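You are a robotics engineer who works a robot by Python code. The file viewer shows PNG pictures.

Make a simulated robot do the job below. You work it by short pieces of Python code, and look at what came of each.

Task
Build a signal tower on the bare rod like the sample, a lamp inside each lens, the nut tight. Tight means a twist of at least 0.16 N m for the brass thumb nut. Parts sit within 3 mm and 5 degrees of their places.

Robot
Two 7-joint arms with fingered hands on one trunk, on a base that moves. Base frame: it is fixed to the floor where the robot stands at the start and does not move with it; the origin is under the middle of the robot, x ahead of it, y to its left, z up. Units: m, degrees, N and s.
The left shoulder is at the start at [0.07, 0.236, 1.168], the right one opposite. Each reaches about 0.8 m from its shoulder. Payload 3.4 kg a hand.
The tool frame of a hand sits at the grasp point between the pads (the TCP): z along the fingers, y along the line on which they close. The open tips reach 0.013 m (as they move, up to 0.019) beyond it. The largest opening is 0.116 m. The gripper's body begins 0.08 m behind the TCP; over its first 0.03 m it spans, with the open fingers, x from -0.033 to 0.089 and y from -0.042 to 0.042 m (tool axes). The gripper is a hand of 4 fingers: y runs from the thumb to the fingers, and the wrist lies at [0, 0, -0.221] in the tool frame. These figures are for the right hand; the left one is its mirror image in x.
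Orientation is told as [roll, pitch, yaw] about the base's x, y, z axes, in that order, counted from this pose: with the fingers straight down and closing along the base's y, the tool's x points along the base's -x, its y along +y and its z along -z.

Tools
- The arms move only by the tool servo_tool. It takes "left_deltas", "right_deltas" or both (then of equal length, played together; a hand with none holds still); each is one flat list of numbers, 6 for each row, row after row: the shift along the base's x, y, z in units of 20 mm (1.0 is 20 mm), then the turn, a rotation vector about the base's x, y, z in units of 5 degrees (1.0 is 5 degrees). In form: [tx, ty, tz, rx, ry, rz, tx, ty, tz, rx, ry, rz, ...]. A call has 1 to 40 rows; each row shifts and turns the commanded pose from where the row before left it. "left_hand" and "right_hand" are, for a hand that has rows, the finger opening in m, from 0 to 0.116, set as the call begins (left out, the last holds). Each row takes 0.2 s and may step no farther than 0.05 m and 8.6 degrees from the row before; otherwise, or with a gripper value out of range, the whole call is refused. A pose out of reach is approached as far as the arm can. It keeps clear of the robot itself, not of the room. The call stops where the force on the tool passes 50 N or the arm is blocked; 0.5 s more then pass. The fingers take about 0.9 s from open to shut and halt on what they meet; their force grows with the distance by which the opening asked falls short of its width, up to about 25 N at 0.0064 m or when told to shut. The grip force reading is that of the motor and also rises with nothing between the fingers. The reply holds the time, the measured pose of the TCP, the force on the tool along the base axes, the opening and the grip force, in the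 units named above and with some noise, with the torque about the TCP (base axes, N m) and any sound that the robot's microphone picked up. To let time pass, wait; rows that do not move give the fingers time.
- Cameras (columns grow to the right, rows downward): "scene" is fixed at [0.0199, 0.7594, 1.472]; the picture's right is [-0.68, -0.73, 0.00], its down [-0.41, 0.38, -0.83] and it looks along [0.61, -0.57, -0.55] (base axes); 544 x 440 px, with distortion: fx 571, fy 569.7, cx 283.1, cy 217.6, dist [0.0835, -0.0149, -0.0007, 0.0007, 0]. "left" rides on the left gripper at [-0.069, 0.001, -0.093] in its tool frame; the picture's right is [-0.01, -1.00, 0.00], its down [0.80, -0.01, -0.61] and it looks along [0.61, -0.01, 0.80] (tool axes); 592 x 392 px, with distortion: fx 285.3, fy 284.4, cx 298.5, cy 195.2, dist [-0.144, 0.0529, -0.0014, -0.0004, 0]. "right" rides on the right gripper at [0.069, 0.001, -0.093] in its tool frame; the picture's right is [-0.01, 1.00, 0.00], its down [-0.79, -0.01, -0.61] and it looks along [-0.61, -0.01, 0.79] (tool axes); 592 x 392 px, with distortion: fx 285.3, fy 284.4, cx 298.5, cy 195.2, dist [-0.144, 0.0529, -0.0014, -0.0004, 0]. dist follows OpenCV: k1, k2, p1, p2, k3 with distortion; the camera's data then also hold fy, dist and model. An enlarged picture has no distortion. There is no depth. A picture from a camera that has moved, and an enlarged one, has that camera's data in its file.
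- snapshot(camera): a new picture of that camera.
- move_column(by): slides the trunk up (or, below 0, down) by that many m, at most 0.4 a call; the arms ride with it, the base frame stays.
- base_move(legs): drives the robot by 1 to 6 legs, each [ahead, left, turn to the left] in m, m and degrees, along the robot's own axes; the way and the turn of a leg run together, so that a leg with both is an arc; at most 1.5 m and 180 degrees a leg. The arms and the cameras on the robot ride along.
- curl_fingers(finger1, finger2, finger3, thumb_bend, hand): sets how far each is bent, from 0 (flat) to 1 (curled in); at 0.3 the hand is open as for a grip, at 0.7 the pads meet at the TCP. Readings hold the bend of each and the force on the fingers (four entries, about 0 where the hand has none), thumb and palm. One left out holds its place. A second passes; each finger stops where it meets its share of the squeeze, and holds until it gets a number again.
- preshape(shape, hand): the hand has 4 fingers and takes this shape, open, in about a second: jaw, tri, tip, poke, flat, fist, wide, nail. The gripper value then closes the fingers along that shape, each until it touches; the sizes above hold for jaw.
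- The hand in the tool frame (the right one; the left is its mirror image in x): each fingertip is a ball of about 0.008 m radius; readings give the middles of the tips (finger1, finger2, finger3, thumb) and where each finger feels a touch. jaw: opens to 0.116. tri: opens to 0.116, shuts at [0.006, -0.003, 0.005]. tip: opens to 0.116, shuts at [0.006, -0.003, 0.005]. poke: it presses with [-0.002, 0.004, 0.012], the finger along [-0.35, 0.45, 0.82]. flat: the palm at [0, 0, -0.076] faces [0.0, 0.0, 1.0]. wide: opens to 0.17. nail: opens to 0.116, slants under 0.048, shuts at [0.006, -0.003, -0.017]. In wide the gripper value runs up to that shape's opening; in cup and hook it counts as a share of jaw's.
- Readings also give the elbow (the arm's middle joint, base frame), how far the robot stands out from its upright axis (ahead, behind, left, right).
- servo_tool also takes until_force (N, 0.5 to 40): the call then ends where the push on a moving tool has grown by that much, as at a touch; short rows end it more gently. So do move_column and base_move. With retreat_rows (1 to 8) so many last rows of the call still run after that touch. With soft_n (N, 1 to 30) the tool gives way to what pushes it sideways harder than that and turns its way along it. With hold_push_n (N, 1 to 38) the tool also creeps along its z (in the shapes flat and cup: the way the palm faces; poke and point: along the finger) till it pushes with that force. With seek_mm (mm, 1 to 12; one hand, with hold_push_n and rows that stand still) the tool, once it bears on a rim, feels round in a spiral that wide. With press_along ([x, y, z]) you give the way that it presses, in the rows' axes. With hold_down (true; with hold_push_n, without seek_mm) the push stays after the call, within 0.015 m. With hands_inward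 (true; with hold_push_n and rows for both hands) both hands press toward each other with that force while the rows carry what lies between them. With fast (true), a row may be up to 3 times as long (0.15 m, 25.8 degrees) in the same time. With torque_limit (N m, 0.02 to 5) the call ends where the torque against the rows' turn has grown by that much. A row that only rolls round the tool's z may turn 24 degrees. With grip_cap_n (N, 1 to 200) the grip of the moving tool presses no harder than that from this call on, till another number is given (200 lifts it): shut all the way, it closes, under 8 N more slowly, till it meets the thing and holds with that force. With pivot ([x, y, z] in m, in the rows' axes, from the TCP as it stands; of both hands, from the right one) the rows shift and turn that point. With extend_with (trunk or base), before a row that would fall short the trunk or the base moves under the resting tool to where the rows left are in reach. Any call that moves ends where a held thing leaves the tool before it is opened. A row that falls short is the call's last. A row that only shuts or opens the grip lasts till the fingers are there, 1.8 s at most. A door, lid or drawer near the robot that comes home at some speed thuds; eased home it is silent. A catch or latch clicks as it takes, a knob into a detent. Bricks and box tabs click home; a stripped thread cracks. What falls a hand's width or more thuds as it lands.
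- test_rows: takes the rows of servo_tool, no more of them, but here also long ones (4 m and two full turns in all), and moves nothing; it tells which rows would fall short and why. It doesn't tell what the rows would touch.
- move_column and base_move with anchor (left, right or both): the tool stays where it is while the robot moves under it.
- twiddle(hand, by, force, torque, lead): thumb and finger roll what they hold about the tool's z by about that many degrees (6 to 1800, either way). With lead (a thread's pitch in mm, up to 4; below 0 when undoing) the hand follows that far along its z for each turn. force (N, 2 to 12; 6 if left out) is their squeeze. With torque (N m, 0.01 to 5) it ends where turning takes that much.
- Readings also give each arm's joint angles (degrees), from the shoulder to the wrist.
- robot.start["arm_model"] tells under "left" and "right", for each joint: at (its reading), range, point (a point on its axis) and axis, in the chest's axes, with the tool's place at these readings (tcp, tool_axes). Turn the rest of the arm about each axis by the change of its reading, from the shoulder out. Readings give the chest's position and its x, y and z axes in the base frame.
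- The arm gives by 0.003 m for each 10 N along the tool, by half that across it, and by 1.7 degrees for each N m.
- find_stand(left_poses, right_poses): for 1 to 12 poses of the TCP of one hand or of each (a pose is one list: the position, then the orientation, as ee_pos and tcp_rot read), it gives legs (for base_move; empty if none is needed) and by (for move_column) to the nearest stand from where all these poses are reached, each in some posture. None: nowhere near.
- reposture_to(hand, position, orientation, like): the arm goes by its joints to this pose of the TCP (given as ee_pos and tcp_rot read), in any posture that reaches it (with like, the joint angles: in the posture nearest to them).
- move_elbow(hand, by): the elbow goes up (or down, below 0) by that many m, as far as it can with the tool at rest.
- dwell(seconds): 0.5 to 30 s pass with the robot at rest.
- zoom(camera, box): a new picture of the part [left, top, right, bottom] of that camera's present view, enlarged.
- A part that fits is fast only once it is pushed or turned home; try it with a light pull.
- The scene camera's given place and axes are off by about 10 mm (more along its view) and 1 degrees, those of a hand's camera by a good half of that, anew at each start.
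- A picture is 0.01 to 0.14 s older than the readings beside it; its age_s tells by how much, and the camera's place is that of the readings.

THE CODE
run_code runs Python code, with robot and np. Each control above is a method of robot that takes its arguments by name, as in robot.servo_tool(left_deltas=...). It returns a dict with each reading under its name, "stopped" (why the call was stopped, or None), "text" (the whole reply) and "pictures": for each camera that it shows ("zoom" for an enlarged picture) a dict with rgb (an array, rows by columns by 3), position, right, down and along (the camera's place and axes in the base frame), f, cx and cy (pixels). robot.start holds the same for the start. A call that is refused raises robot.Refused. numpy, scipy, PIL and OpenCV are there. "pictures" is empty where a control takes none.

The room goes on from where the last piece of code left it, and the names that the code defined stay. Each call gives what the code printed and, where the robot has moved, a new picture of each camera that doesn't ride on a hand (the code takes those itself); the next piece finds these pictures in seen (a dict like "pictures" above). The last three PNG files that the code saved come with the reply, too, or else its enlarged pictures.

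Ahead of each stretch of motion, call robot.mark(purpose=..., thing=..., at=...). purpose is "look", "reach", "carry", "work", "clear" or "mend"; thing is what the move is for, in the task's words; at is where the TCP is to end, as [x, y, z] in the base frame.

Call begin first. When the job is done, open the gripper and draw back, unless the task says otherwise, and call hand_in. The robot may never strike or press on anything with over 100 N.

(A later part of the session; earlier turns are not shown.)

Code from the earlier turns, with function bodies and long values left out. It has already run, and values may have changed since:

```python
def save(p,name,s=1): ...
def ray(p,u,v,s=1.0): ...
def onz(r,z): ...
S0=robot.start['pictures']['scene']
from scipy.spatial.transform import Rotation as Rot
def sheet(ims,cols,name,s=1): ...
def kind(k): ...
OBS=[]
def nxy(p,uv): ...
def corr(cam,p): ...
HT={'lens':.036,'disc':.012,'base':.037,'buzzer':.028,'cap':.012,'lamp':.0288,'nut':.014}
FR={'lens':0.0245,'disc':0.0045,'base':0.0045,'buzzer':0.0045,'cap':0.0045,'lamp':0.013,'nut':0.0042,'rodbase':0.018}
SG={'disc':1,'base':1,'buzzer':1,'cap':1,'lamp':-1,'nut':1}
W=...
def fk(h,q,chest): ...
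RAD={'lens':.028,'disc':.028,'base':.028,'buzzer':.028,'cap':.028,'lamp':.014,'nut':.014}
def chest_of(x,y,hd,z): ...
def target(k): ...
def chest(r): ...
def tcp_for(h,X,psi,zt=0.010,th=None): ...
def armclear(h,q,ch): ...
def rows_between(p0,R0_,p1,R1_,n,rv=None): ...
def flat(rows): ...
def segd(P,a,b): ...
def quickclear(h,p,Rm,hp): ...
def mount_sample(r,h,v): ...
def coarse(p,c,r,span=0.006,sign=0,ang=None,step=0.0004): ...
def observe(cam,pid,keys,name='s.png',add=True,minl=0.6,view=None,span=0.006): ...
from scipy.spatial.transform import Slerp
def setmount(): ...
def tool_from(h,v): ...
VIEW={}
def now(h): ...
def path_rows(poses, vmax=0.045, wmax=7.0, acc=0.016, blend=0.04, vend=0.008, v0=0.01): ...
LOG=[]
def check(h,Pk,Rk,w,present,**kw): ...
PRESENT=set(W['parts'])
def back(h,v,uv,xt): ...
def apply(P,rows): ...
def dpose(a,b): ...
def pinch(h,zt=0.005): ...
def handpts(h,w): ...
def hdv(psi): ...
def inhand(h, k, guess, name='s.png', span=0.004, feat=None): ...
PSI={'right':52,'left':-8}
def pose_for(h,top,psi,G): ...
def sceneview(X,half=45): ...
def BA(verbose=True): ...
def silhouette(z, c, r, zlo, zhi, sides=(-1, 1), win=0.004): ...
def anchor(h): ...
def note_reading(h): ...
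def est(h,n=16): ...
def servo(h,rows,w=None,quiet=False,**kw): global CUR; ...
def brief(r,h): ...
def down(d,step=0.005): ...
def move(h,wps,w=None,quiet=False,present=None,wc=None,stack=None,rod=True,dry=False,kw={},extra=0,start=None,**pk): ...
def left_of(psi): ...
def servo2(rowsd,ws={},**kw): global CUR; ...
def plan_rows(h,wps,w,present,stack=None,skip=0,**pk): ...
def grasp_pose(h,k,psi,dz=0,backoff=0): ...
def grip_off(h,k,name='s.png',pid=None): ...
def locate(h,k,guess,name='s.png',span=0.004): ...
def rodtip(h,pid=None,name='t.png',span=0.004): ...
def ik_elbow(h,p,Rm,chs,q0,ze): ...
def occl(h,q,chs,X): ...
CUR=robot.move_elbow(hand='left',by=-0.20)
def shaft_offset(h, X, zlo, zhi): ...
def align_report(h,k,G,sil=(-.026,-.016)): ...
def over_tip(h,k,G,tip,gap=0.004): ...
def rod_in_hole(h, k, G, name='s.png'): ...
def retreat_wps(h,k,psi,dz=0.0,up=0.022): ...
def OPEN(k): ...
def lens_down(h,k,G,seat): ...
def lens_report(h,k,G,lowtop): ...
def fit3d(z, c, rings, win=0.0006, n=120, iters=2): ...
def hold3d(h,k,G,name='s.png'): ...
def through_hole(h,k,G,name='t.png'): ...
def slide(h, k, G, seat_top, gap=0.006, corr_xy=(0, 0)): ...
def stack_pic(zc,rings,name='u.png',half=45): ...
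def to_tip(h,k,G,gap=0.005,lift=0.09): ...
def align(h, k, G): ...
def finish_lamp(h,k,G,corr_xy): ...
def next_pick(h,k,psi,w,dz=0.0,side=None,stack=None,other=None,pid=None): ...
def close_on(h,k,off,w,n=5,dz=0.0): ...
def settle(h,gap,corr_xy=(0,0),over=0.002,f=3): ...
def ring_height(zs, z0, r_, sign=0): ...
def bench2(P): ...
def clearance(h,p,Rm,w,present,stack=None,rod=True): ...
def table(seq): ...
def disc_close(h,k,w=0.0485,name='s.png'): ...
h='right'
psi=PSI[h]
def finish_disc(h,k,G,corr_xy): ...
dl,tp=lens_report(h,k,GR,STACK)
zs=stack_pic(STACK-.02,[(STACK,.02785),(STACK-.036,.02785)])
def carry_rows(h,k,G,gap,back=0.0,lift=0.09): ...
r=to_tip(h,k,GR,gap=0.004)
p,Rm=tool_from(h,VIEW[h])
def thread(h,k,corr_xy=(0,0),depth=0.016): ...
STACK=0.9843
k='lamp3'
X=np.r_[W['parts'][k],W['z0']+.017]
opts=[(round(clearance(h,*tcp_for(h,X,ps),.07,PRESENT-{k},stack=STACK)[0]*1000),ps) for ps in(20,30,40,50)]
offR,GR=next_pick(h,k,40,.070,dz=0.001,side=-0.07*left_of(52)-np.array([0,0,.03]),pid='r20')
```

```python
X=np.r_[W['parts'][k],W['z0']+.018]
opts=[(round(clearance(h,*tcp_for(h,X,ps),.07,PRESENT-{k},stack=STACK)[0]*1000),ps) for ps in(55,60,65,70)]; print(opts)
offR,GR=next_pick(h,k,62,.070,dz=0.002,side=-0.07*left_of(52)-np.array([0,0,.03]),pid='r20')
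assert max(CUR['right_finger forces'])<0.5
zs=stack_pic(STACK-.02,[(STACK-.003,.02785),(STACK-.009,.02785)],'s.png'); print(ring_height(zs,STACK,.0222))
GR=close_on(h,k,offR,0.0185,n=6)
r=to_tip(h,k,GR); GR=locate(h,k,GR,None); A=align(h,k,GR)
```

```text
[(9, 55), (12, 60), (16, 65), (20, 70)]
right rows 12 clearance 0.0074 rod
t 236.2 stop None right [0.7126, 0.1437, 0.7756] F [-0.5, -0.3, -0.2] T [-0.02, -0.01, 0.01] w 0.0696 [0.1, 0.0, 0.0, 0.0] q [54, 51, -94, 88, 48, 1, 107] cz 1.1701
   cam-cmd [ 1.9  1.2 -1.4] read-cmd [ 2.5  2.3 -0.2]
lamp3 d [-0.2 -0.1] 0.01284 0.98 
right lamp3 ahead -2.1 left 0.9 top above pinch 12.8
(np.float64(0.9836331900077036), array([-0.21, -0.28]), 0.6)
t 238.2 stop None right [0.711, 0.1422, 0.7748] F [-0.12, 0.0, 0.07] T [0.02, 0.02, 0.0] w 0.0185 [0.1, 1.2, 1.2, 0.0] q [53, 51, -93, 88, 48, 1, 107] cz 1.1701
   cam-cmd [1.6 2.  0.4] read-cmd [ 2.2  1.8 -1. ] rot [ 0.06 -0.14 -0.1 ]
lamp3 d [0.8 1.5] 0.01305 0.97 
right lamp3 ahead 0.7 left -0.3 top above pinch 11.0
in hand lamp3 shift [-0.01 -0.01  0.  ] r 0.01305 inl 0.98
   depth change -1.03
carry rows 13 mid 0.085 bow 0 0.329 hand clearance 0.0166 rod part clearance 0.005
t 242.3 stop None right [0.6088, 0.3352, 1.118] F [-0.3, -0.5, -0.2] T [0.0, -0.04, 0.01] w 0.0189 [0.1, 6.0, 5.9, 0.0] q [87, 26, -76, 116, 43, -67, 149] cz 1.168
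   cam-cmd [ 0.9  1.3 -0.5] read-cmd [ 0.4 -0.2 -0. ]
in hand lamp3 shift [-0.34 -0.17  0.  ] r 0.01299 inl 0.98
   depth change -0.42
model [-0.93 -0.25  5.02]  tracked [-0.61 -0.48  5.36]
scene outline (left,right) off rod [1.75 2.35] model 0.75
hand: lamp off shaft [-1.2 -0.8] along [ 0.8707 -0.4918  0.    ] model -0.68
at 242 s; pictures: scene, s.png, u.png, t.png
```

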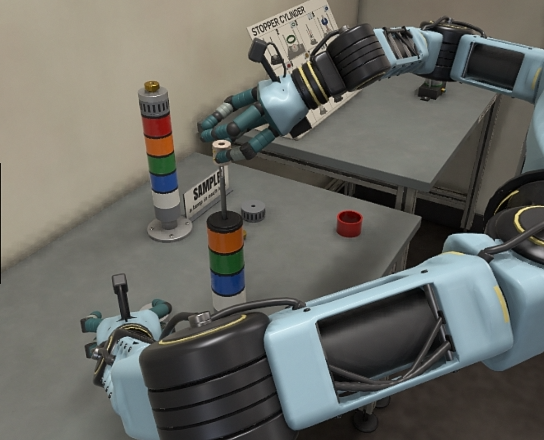

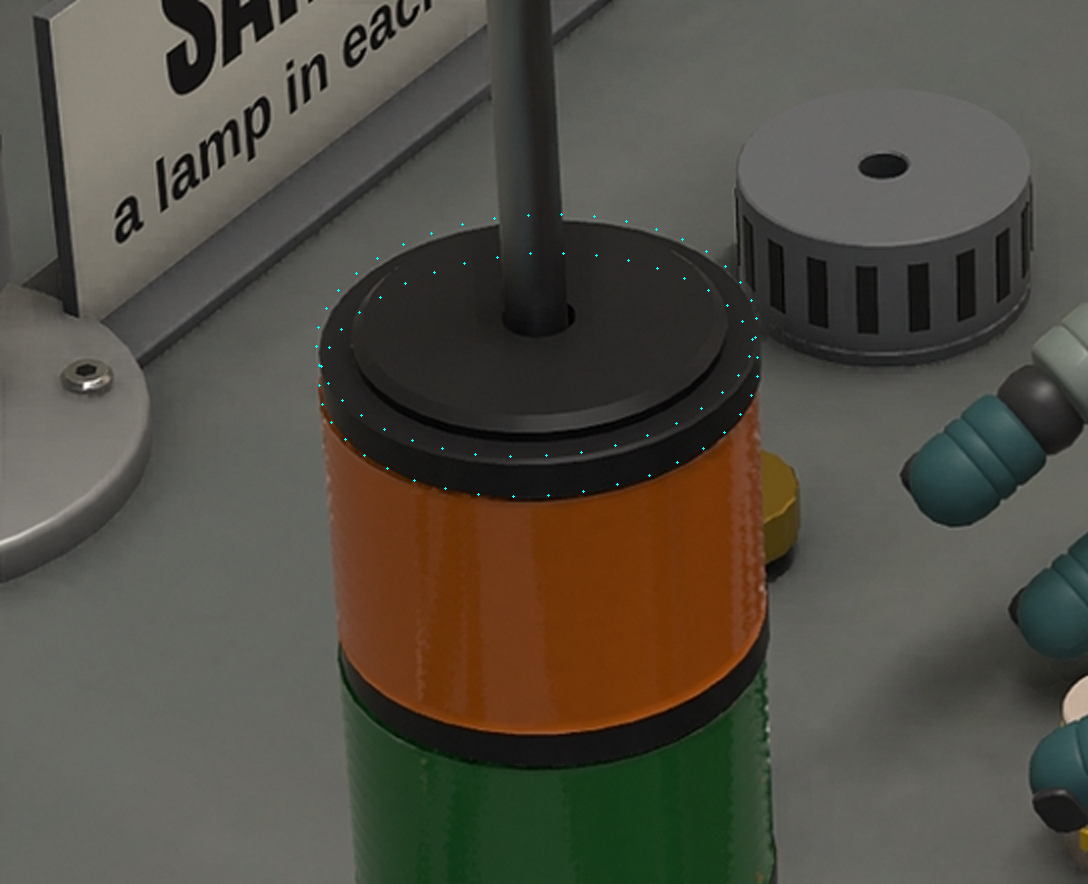

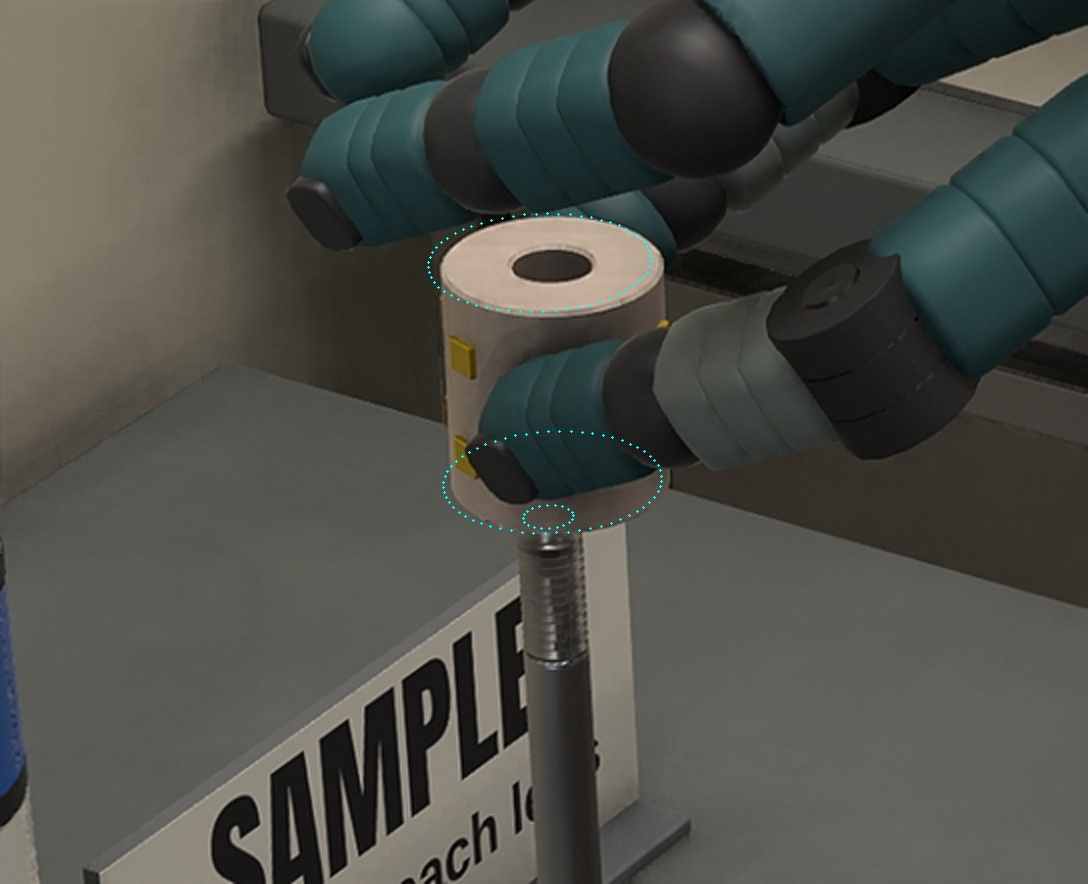

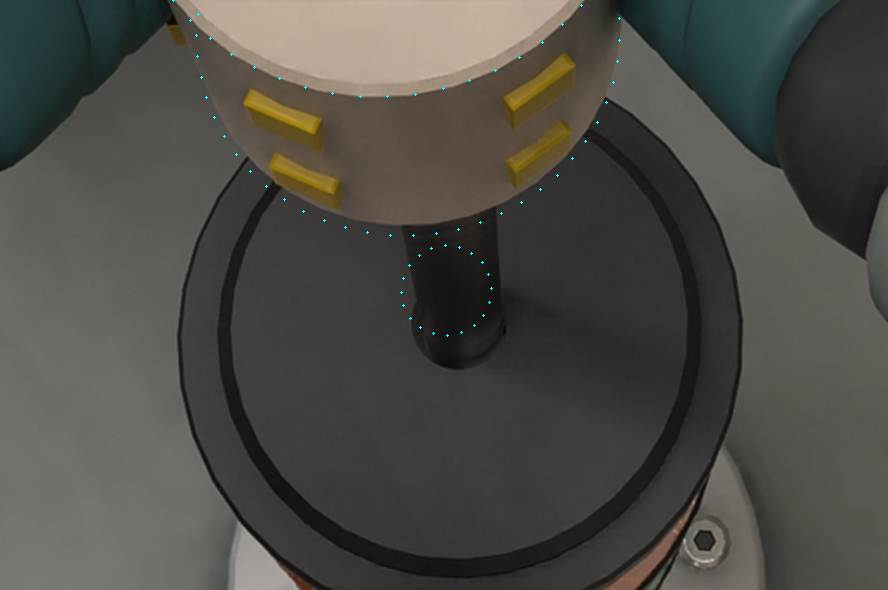

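```python
STACK=0.9839
finish_lamp(h,k,GR,(0.0018*hdv(psi)-0.0008*left_of(psi))[:2])
k='red'; offR,GR=next_pick(h,k,20,.074,pid='r21')
zs=stack_pic(STACK,[(STACK+HT['lamp'],.01295)],'t.png'); print(ring_height(zs,STACK+HT['lamp'],.01295,-1),STACK+HT['lamp'])
assert max(CUR['right_finger forces'])<0.5
GR=close_on(h,k,offR,0.049)
r=lens_down(h,k,GR,STACK-0.003); GR=locate(h,k,GR,None); dl,tp=lens_report(h,k,GR,STACK)
```

```text
t 244.4 stop None right [0.6126, 0.3365, 1.1006] F [-1.5, 0.6, 1.2] T [0.0, 0.04, -0.02] w 0.0193 [0.1, 6.5, 8.1, 0.0] q [85, 26, -77, 116, 40, -66, 150] cz 1.168
   cam-cmd [ 1.3  0.1 -2. ] read-cmd [ 2.5  0.2 -1.4] rot [ 0.16 -0.18 -0.07]
in hand lamp3 shift [-0.36  0.2   0.  ] r 0.01294 inl 0.98
   depth change 0.08
rows 6 clearance 0.0051 rod
t 246.2 stop None right [0.6114, 0.3369, 1.0234] F [-2.58, 0.9, 0.47] T [0.02, 0.02, -0.01] w 0.0186 [0.1, 7.4, 9.8, 0.0] q [77, 27, -84, 116, 28, -61, 154] cz 1.1685
   cam-cmd [ 0.9  0.5 -0.9] read-cmd [ 1.3  0.6 -2.3] rot [-0.01 -0.2  -0.12]
in hand lamp3 shift [0.1  0.16 0.  ] r 0.01293 inl 0.91
   depth change 0.18
gap 0.005275906037695836
t 247.8 stop None right [0.6093, 0.3371, 1.0191] F [-2.14, 1.36, 0.32] T [0.04, 0.03, 0.01] w 0.0195 [0.0, 8.3, 10.7, 0.0] q [74, 27, -82, 116, 26, -61, 152] cz 1.1679
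   cam-cmd [ 1.1  0.5 -0.2] read-cmd [-0.2  0.5 -0.5] rot [ 0.16 -0.29 -0.07]
in hand lamp3 shift [ 0.48 -0.68  0.  ] r 0.01299 inl 0.92
   depth change -0.39
top error 0.00015053599088703934
right rows 16 clearance 0.009 red
t 253.6 stop None right [0.684, -0.0627, 0.7811] F [0.7, 0.0, 0.3] T [0.0, 0.02, 0.02] w 0.0739 [0.0, 0.0, 0.0, 0.1] q [-25, 51, -11, 113, -14, -24, 153] cz 1.1691
   cam-cmd [0.8 1.4 1.8] read-cmd [ 0.9 -0.3  2.1]
red d [0. 1.] 0.02446 0.97 
right red ahead 0.4 left 0.2 top above pinch 13.6
(np.float64(1.012706909289426), array([0.01, 0.02]), 0.8083333333333333) 1.0127
t 255.8 stop None right [0.6839, -0.0625, 0.7813] F [0.12, -0.12, 0.12] T [0.01, 0.01, -0.03] w 0.0487 [0.0, 2.4, 2.6, 0.1] q [-25, 51, -11, 113, -14, -24, 153] cz 1.1691
   cam-cmd [0.7 1.6 1.9] read-cmd [ 0.8 -0.1  2.3] rot [ 0.04 -0.35 -0.05]
red d [0.1 0.9] 0.02444 0.87 
right red ahead 0.5 left -0.1 top above pinch 13.5
in hand red shift [0.02 0.01 0.  ] r 0.02442 inl 0.88
   depth change -0.38
carry rows 15 mid 0.085 bow 0.03 0.269 hand clearance 0.0339 rod part clearance 0.012
(np.float64(0.01959850348157959), 'rod')
t 261.7 stop None right [0.6115, 0.3351, 1.0314] F [0.4, 0.0, -0.6] T [0.04, 0.03, 0.03] w 0.0483 [0.1, 7.1, 7.1, 0.0] q [48, 17, -56, 116, 20, -72, 127] cz 1.1692
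   cam-cmd [1.7 0.  1.5] read-cmd [ 2.7 -0.4  1.3]
in hand red shift [ 0.22 -0.38  0.  ] r 0.02437 inl 0.96
   depth change -0.11
lamp off lens [ -0.6    1.78 -13.96] 0.01308 0.78
rod off lens [-1.95 -2.15] along [ 0.8731 -0.4875  0.    ]
scene: lens [ 1.3 -1.5] below [ 0.   -0.15] along [-0.5947 -0.8039  0.    ] model 0.56 gap 6.8
at 262 s; pictures: scene, t.png, s.png, u.png
```

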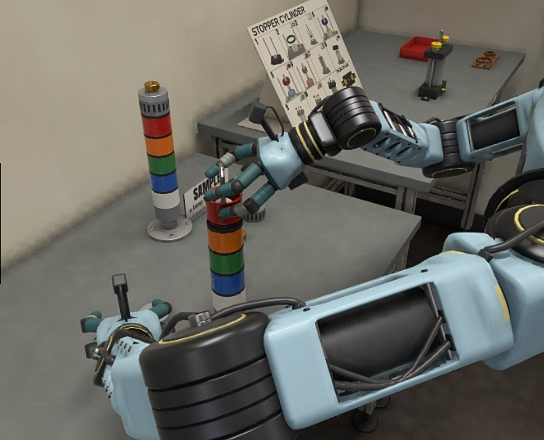

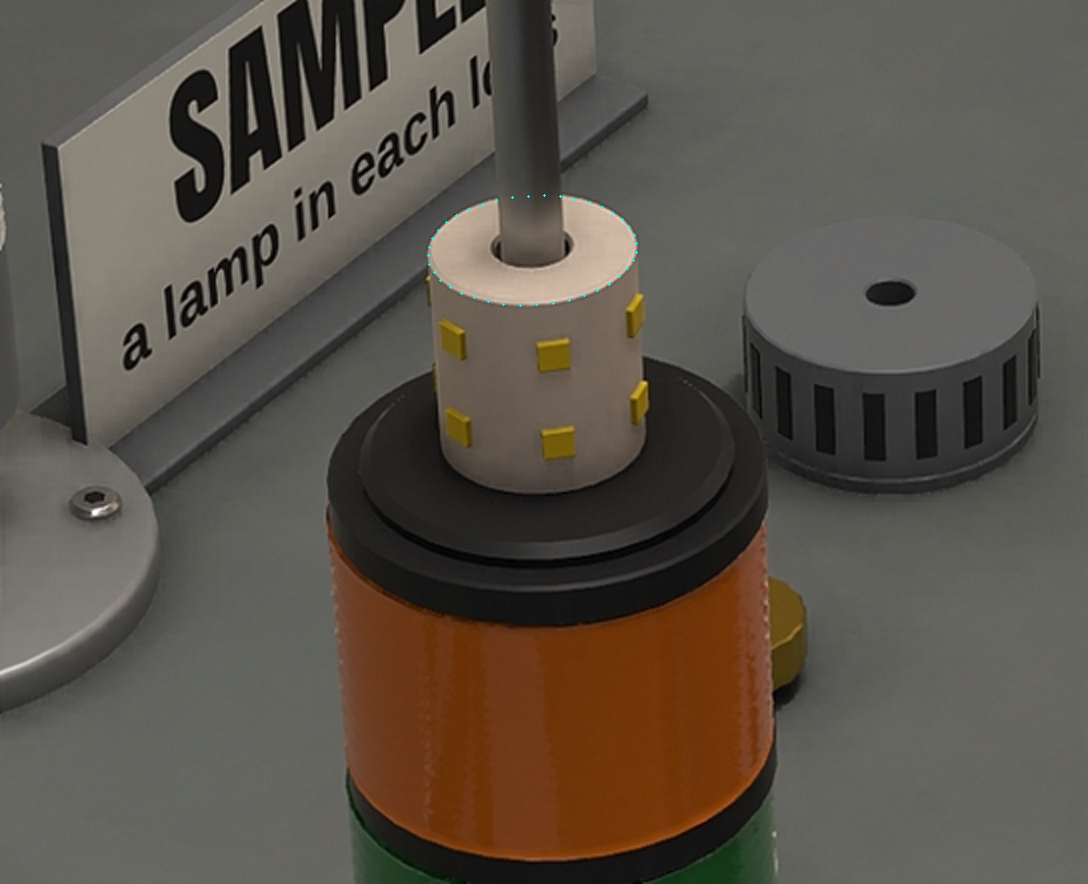

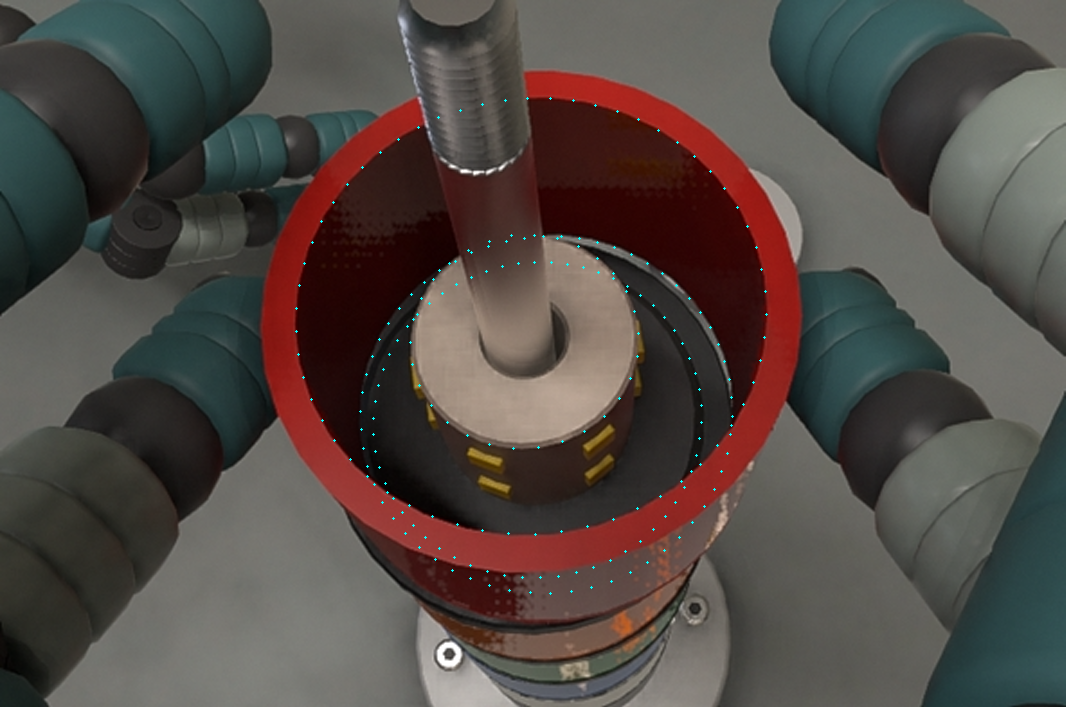

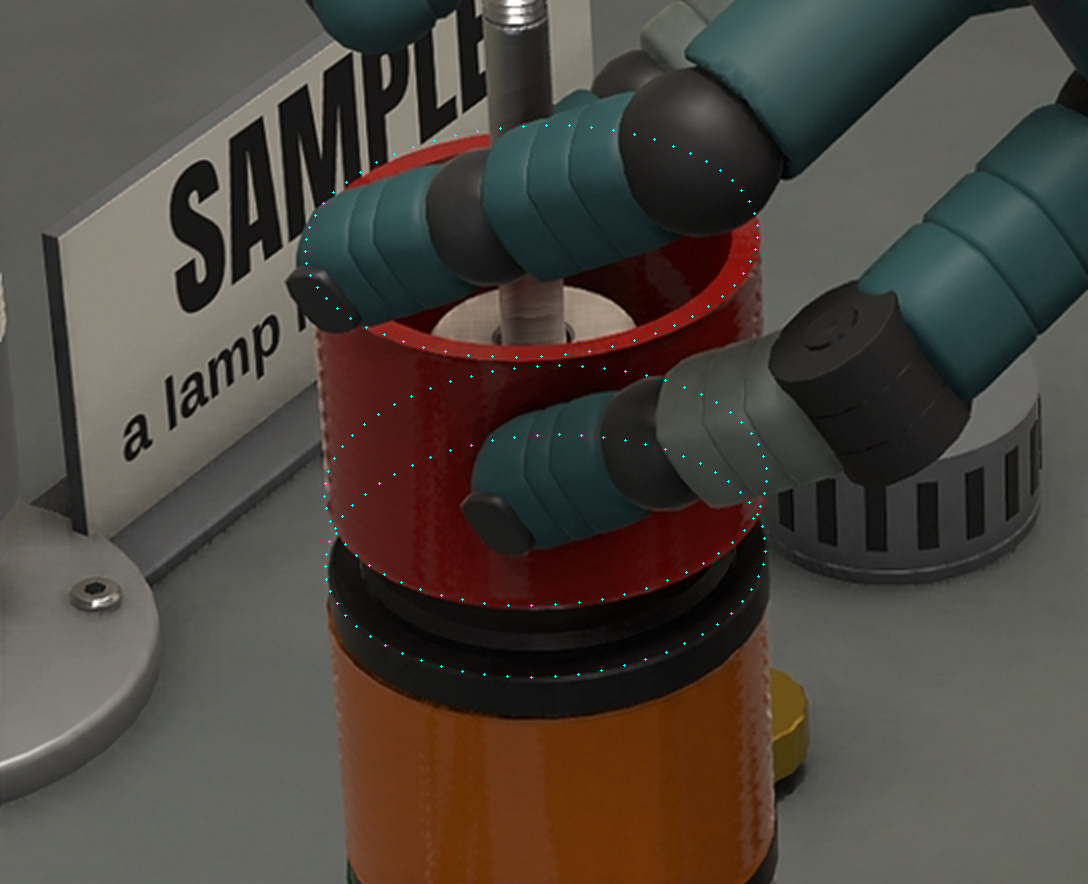

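```python
r=settle(h,0.0093,(0.0019*left_of(psi)+0.0003*hdv(psi))[:2],over=0.0013); GR=locate(h,k,GR,None); dl,tp=lens_report(h,k,GR,STACK)
assert abs(tp[2]-(STACK+0.033))<0.0018 and (r['stopped'] or r['right_mean force'][2]>0.3),'seat'
STACK=1.0168; k='disc3'
offR,GR=next_pick(h,k,35,.074,dz=0.004,side=-0.07*left_of(52)-np.array([0,0,.04]),pid='r22')
zs=stack_pic(STACK-.02,[(STACK,.02785),(STACK-.036,.02785)]); print(ring_height(zs,STACK,.02435,1))
```

```text
t 264.3 stop stopped in row 11 (right hand): the force on the tool changed by as much as was asked; the commanded pose now lies on the row's line, as far along as the tool got right [0.6104, 0.336, 1.0218] F [-0.75, -0.36, 2.75] T [0.03, 0.0, -0.01] w 0.0482 [0.0, 8.4, 8.6, 0.0] q [47, 17, -57, 116, 18, -71, 127] cz 1.1691
   >> stopped in row 11 (right hand): the force on the tool changed by as much as was asked; the commanded pose now lies on the row's line, as far along as the tool got
in hand red shift [-0.04  0.22  0.  ] r 0.02436 inl 0.94
   depth change -0.03
lamp off lens [ 0.7   0.68 -4.25] 0.01303 0.85
rod off lens [-0.25 -0.5 ] along [ 0.875  -0.4841  0.    ]
scene: lens [ 1.5 -1.2] below [ 0.1  -0.05] along [-0.5947 -0.8039  0.    ] model 1.12 gap -2.9
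right rows 12 clearance 0.009 disc3
t 268.5 stop None right [0.6965, 0.202, 0.7721] F [0.3, 0.6, -0.7] T [0.0, -0.02, -0.04] w 0.0742 [0.0, 0.1, 0.1, 0.0] q [19, 30, -54, 95, -13, -36, 147] cz 1.169
   cam-cmd [-0.  -0.4 -0.8] read-cmd [ 1.2 -1.8  1.2]
disc3 d [-5.9 -1.4] 0.02209 0.43 REJ
Traceback (most recent call last):
  File "code87", line 5, in <module>
    offR,GR=next_pick(h,k,35,.074,dz=0.004,side=-0.07*left_of(52)-np.array([0,0,.04]),pid='r22')
            ~~~~~~~~~^^^^^^^^^^^^^^^^^^^^^^^^^^^^^^^^^^^^^^^^^^^^^^^^^^^^^^^^^^^^^^^^^^^^^^^^^^^
  File "code58", line 15, in next_pick
    r=servo2(rd,ws); return grip_off(h,k,'s.png',pid)
                            ~~~~~~~~^^^^^^^^^^^^^^^^^
  File "code35", line 31, in grip_off
    o=observe(h,pid or '',[k],name=name,add=bool(pid),view=VIEW[h])[k]; assert o['good']; p,Rm=tool_from(h,VIEW[h]); off=o['c']-(p+Rm@pinch(h)); ps=np.degrees(np.arctan2(Rm[1,2],Rm[0,2]))
                                                                               ~^^^^^^^^
AssertionError
at 268 s; pictures: scene, u.png, s.png
```

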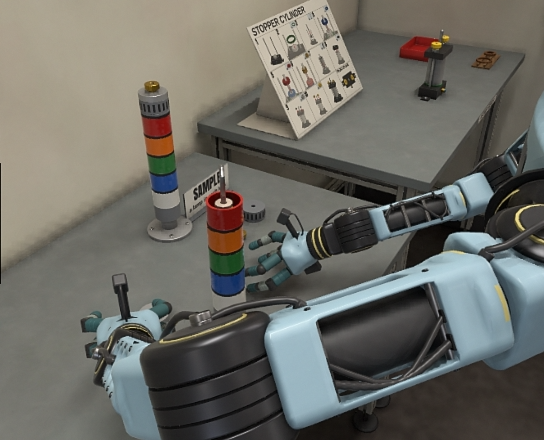

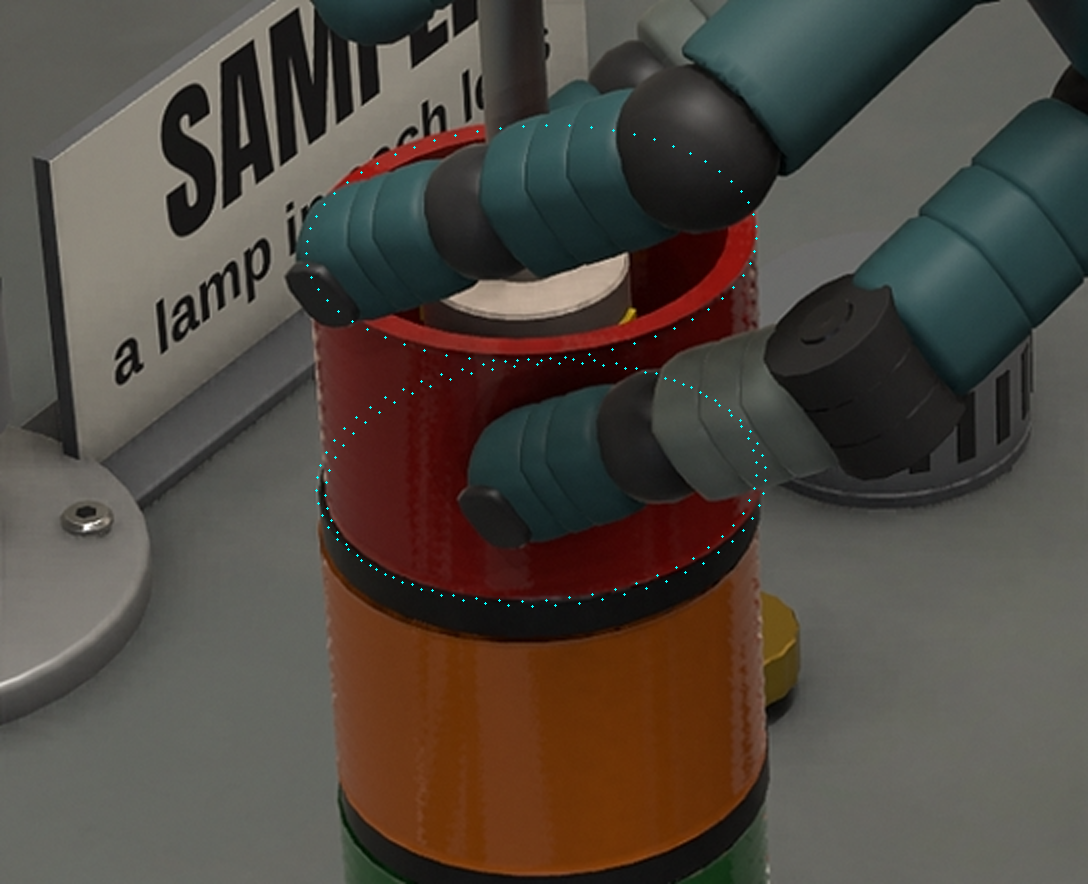

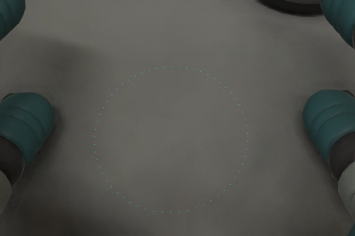

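```python
save(VIEW['right'],'r.png',1.5); now('left'); save(VIEW['left'],'l.png',1.5)
zs=stack_pic(STACK-.02,[(STACK,.02785),(STACK-.036,.02785)]); print(ring_height(zs,STACK,.02435,1))
```

```text
(np.float64(1.0166661825380343), array([-0.78, -1.05]), 0.9166666666666666)
at 268 s; pictures: r.png, l.png, u.png
```

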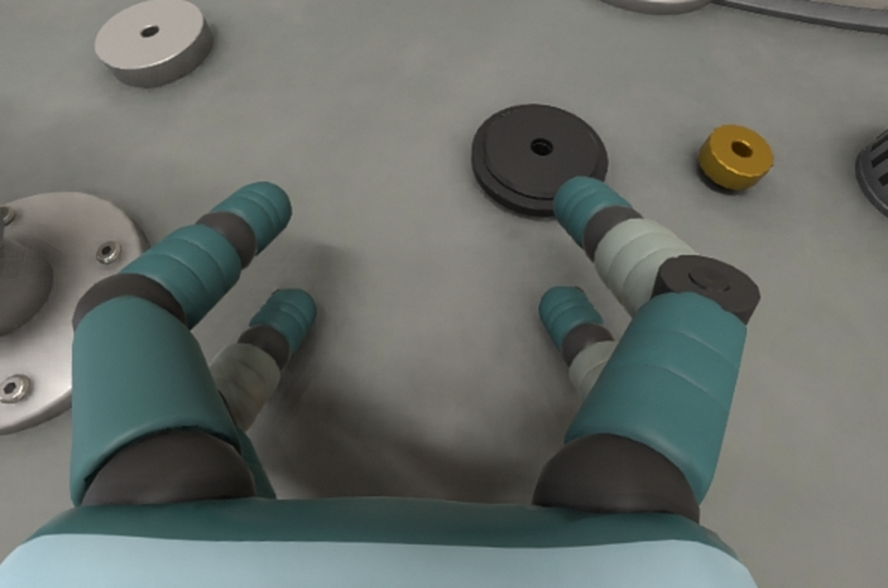

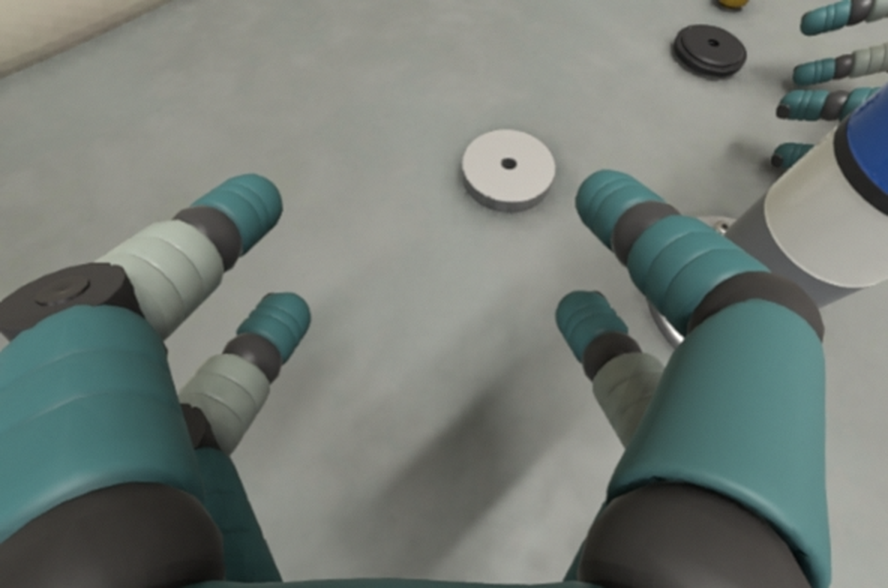

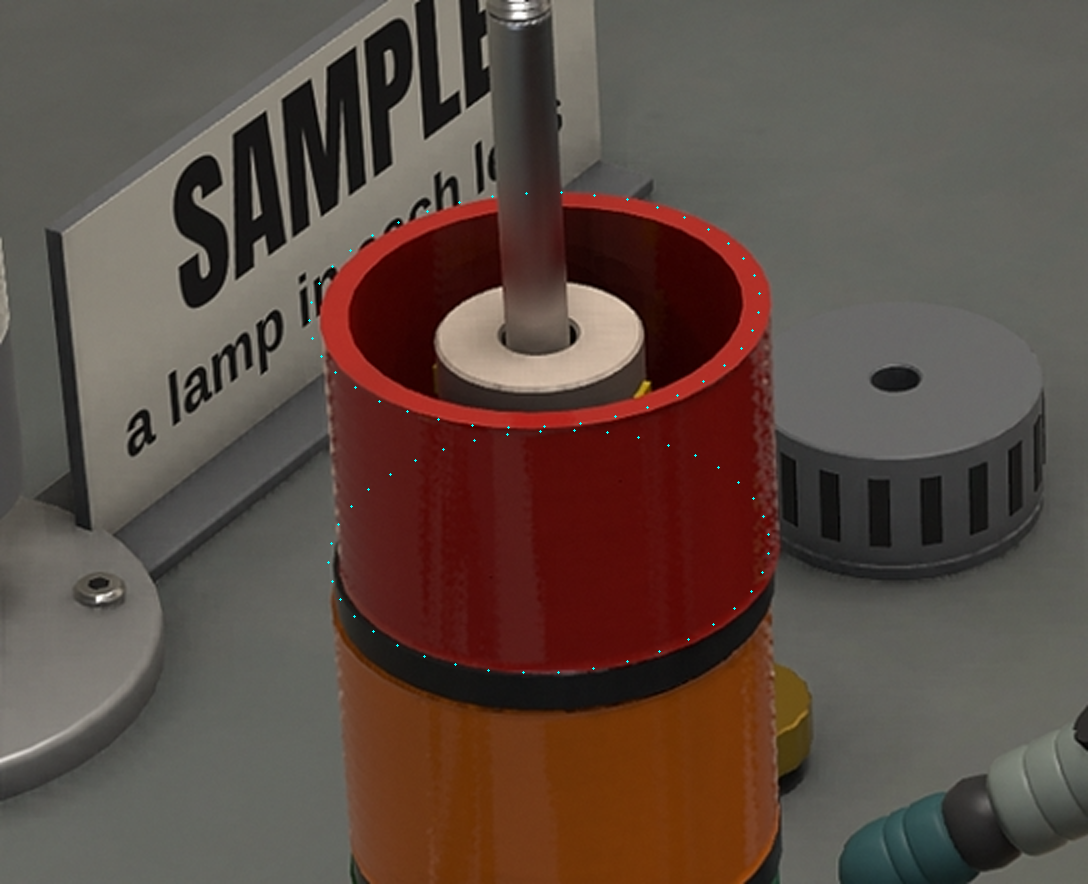

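```python
c=onz(ray(corr('right',VIEW['right']),541,147,1.5),W['z0']+.012); print(c, c[:2]-W['parts']['disc3'])
OBS[:]=[o for o in OBS if not(isinstance(o['t'],str) and o['t']=='disc3')]
W['parts']['disc3']=c[:2]
FR['nut']=0.0137; SG['nut']=0
oo=observe('right','r22',['disc3','cap','nut'],name='s.png',add=False); W['parts']['disc3']=oo['disc3']['c'][:2]
ol=observe('left','',['disc3','cap'],name='t.png',add=False)
os_=observe('scene','',['buzzer'],name=None,add=False,view=seen['scene'])
print(W['parts']['disc3'],W['parts']['nut'])
X=np.r_[W['parts']['disc3'],W['z0']+.0085]
print([(ps,np.round(clearance('right',*tcp_for('right',X,ps),.074,PRESENT-{'disc3'},stack=STACK)[0]*1000)) for ps in(10,20,30,35,40,50)])
a=S0['rgb'].astype(float); b=seen['scene']['rgb'].astype(float); sheet([S0['rgb'][60:260,120:260],seen['scene']['rgb'][60:260,120:260]],2,'u.png',3)
for r_ in LOG:
    if 233<r_['time_s']<243: print(r_['time_s'],r_['right_joint angles'],[l for l in r_['text'].split('\n') if not l.startswith(('left_','right_','time_s','trunk','robot x','stands','chest'))])
```

```text
[0.7738 0.2045 0.7514] [0.0816 0.0039]
disc3 d [-2.1 -0.8] 0.02253 0.52 REJ
cap d [-0.5 -0.5] 0.00443 0.95 
nut d [-1.  2.] 0.01378 0.91 
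disc3 d [-0.   2.4] 0.02229 0.47 REJ
cap d [-0.6 -0.1] 0.00459 1.0 
buzzer d [-0.2  0.3] 0.00448 0.8 
[0.7717 0.2037] [0.8228 0.1338]
[(10, np.float64(28.0)), (20, np.float64(23.0)), (30, np.float64(20.0)), (35, np.float64(17.0)), (40, np.float64(15.0)), (50, np.float64(10.0))]
236.2 [54.4, 51.6, -94.2, 88.6, 48.1, 1.9, 107.3] ["right joints allow a turn about the tool's z of: [90.0, -360.0]"]
238.2 [53.8, 51.9, -93.6, 88.9, 48.0, 1.7, 107.0] ["right joints allow a turn about the tool's z of: [90.0, -360.0]"]
242.3 [87.5, 26.0, -76.4, 116.2, 43.2, -67.4, 149.7] ["right joints allow a turn about the tool's z of: [70.0, -360.0]"]
at 268 s; pictures: s.png, t.png, u.png
```

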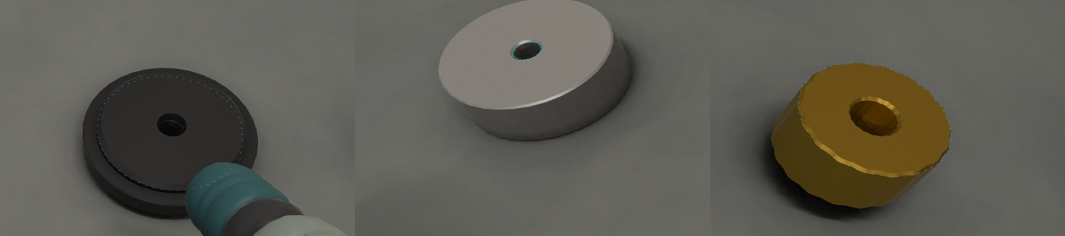

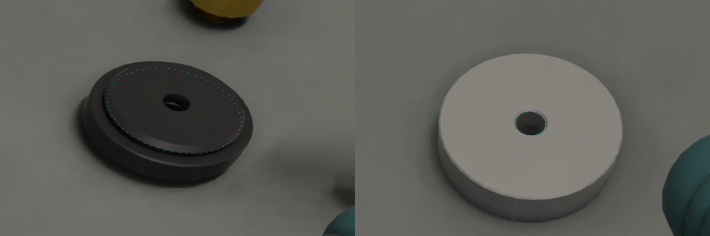

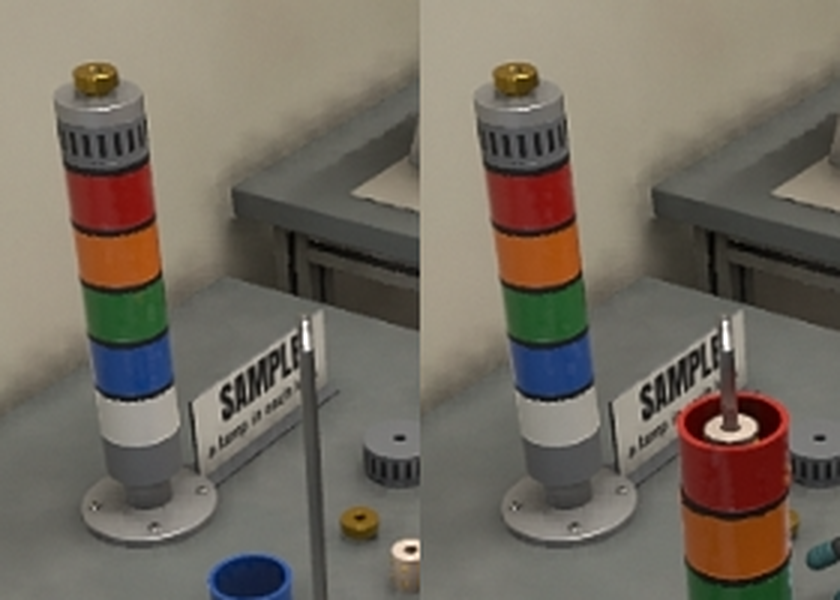

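```python
W['parts']['disc3']=c[:2]; k='disc3'; p,Rm=est(h)
robot.mark(purpose='mend',thing='black disc',at=list(map(float,grasp_pose(h,k,30)[0])))
wp=[(p+[0,0,.028],Rm),grasp_pose(h,k,30,0.03,0.012),grasp_pose(h,k,30,0.004)]
r=servo2({h:plan_rows(h,wp,.074,PRESENT,stack=STACK,blend=[0,.02,.02,0],vmax=.025,acc=.01)})
GR=disc_close(h,k,name=None)
r=to_tip(h,k,GR,gap=0.004); GR,nn=hold3d(h,k,GR,None); p,Rm=tool_from(h,VIEW[h]); print('top above pinch',(Rm@(GR-pinch(h)))*1000); A=align(h,k,GR); z=through_hole(h,k,GR)
```

```text
right rows 6 clearance 0.009 disc3
t 270.2 stop None right [0.7784, 0.2071, 0.771] F [-0.7, -0.6, -0.5] T [0.02, 0.04, 0.01] w 0.0742 [0.0, 0.1, 0.0, 0.0] q [30, 22, -53, 76, -8, -32, 144] cz 1.1693
   cam-cmd [ 0.7 -0.4 -0.6] read-cmd [ 1.  -0.7  0.2]
disc3 d [ 0.9 -1.4] 0.02232 1.0 
right disc3 ahead 0.1 left -1.9 top above pinch 0.2
in hand disc3 shift [ 0.01 -0.    0.  ] r 0.02232 inl 1.0
   depth change -0.45
off [ 0.9069 -1.7001  0.5964] gap 3.703644759846292
t 272.0 stop stopped in row 7 (right hand): the force on the tool changed by as much as was asked; the commanded pose now lies on the row's line, as far along as the tool got right [0.7784, 0.2064, 0.7679] F [0.2, 0.0, 0.5] T [0.0, 0.01, 0.01] w 0.0747 [0.0, 0.0, 0.3, 0.0] q [29, 21, -53, 76, -9, -32, 144] cz 1.1693
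   >> stopped in row 7 (right hand): the force on the tool changed by as much as was asked; the commanded pose now lies on the row's line, as far along as the tool got
t 274.3 stop None right [0.7787, 0.2056, 0.7681] F [-0.1, -0.21, 1.8] T [-0.01, -0.01, -0.01] w 0.0493 [0.0, 2.5, 3.0, 0.1] q [29, 21, -53, 76, -9, -32, 144] cz 1.1694
   cam-cmd [-1.1 -0.6  0.6] read-cmd [ 0.4 -1.8  1.6] rot [-0.05 -0.1   0.06]
[None, [-0.0201, 0.0305, 0.0092], [-0.021, -0.0304, 0.0089], None]
disc3 d [-0.6 -0.4] 0.02235 1.0 
right disc3 ahead 0.4 left -0.4 top above pinch 3.2
in hand disc3 shift [0.01 0.   0.  ] r 0.02235 inl 1.0
   3d [-0.26 -0.2   0.83] tilt [-0.1  0. ] 1.0
top above pinch [ 0.3077 -0.3199  4.0514]
carry rows 13 mid 0.13 bow 0 0.362 hand clearance 0.0079 rod part clearance 0.004
Traceback (most recent call last):
  File "code90", line 7, in <module>
    r=to_tip(h,k,GR,gap=0.004); GR,nn=hold3d(h,k,GR,None); p,Rm=tool_from(h,VIEW[h]); print('top above pinch',(Rm@(GR-pinch(h)))*1000); A=align(h,k,GR); z=through_hole(h,k,GR)
  File "code57", line 5, in to_tip
    a,end=carry_rows(h,k,G,gap,lift=lift)
          ~~~~~~~~~~^^^^^^^^^^^^^^^^^^^^^
  File "code83", line 21, in carry_rows
    print('carry rows',len(rows),'mid',md,'bow',bow,round(dmin,3),'hand clearance',round(c[0],4),c[1],'part clearance',round(pc,4)); assert c[0]>0.008 and pc>0.003
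                                                                                                                                            ^^^^^^^^^^^^^^^^^^^^^^^
AssertionError
at 274 s; pictures: scene, 789_zoom.png, 795_zoom.png, 797_zoom.png
```

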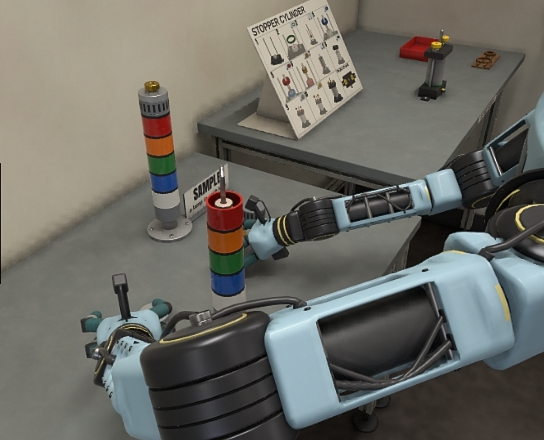

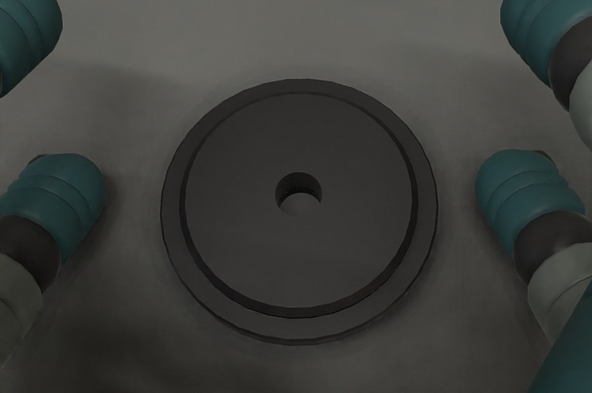

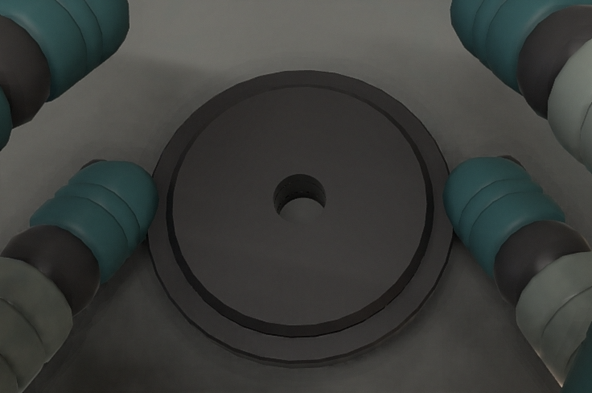

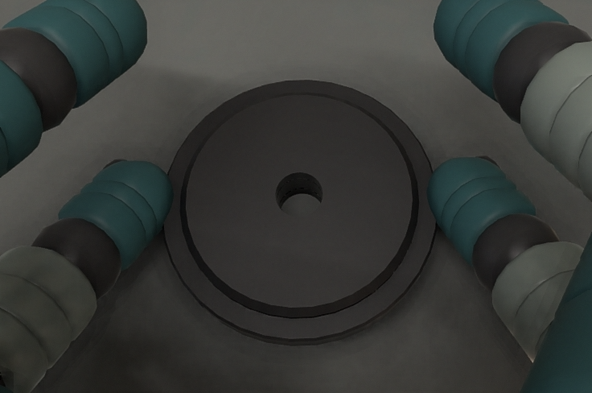

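```python
def to_tip2(h,k,G,gap=0.004,lift=0.09,mix=0.6,md=0.09,up=0.018,thing=None,seat=None):
    psi=PSI[h]; p,Rm=est(h); H_=HT[kind(k)]; top=np.r_[W['rod'],W['zt']+gap+H_]; end=pose_for(h,top,psi,G); u=np.r_[(p+Rm@G-top)[:2],0]; u/=np.linalg.norm(u); u=u-mix*hdv(psi); u/=np.linalg.norm(u)
    mid=pose_for(h,top+md*u+[0,0,up],psi,G); rows,Pk,Rk=path_rows([(p,Rm),(p+[0,0,lift],Rm),mid,end],blend=[0,.06,.05,0],vend=.006,vmax=.04,acc=.012)
    c=check(h,Pk[1:],Rk[1:],.05,PRESENT,stack=STACK); print(len(rows),c); assert c[0]>.012
    robot.mark(purpose='carry',thing=thing or k,at=list(map(float,pose_for(h,np.r_[W['rod'],seat],psi,G)[0])))
    return servo2({h:list(rows)+[[0]*6]})
STACK=1.0167
r=to_tip2(h,k,GR,thing='black disc',seat=STACK+.009); GR,nn=hold3d(h,k,GR,None); p,Rm=tool_from(h,VIEW[h]); print('top above pinch',(Rm@(GR-pinch(h)))*1000); A=align(h,k,GR); z=through_hole(h,k,GR)
```

```text
14 (np.float64(0.013738117505438904), 'rod')
t 277.6 stop None right [0.6117, 0.3357, 1.1058] F [-0.5, -0.1, -0.1] T [-0.01, 0.0, -0.03] w 0.0486 [0.0, 3.8, 3.8, 0.1] q [61, 16, -55, 116, 30, -79, 131] cz 1.1696
   cam-cmd [ 1.  -1.5 -1.1] read-cmd [ 1.6 -2.  -1.2]
in hand disc3 shift [0.13 0.14 0.  ] r 0.02224 inl 1.0
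   3d [-0.04 -0.02  0.03] tilt [-0.6 -0.1] 1.0
top above pinch [ 0.4922 -0.0745  4.0844]
model [ 1.27 -0.48  2.03]  tracked [ 0.57 -0.18  3.35]
scene outline (left,right) off rod [-0.21 -0.26] model -0.36
at 278 s; pictures: scene, u.png, t.png
```

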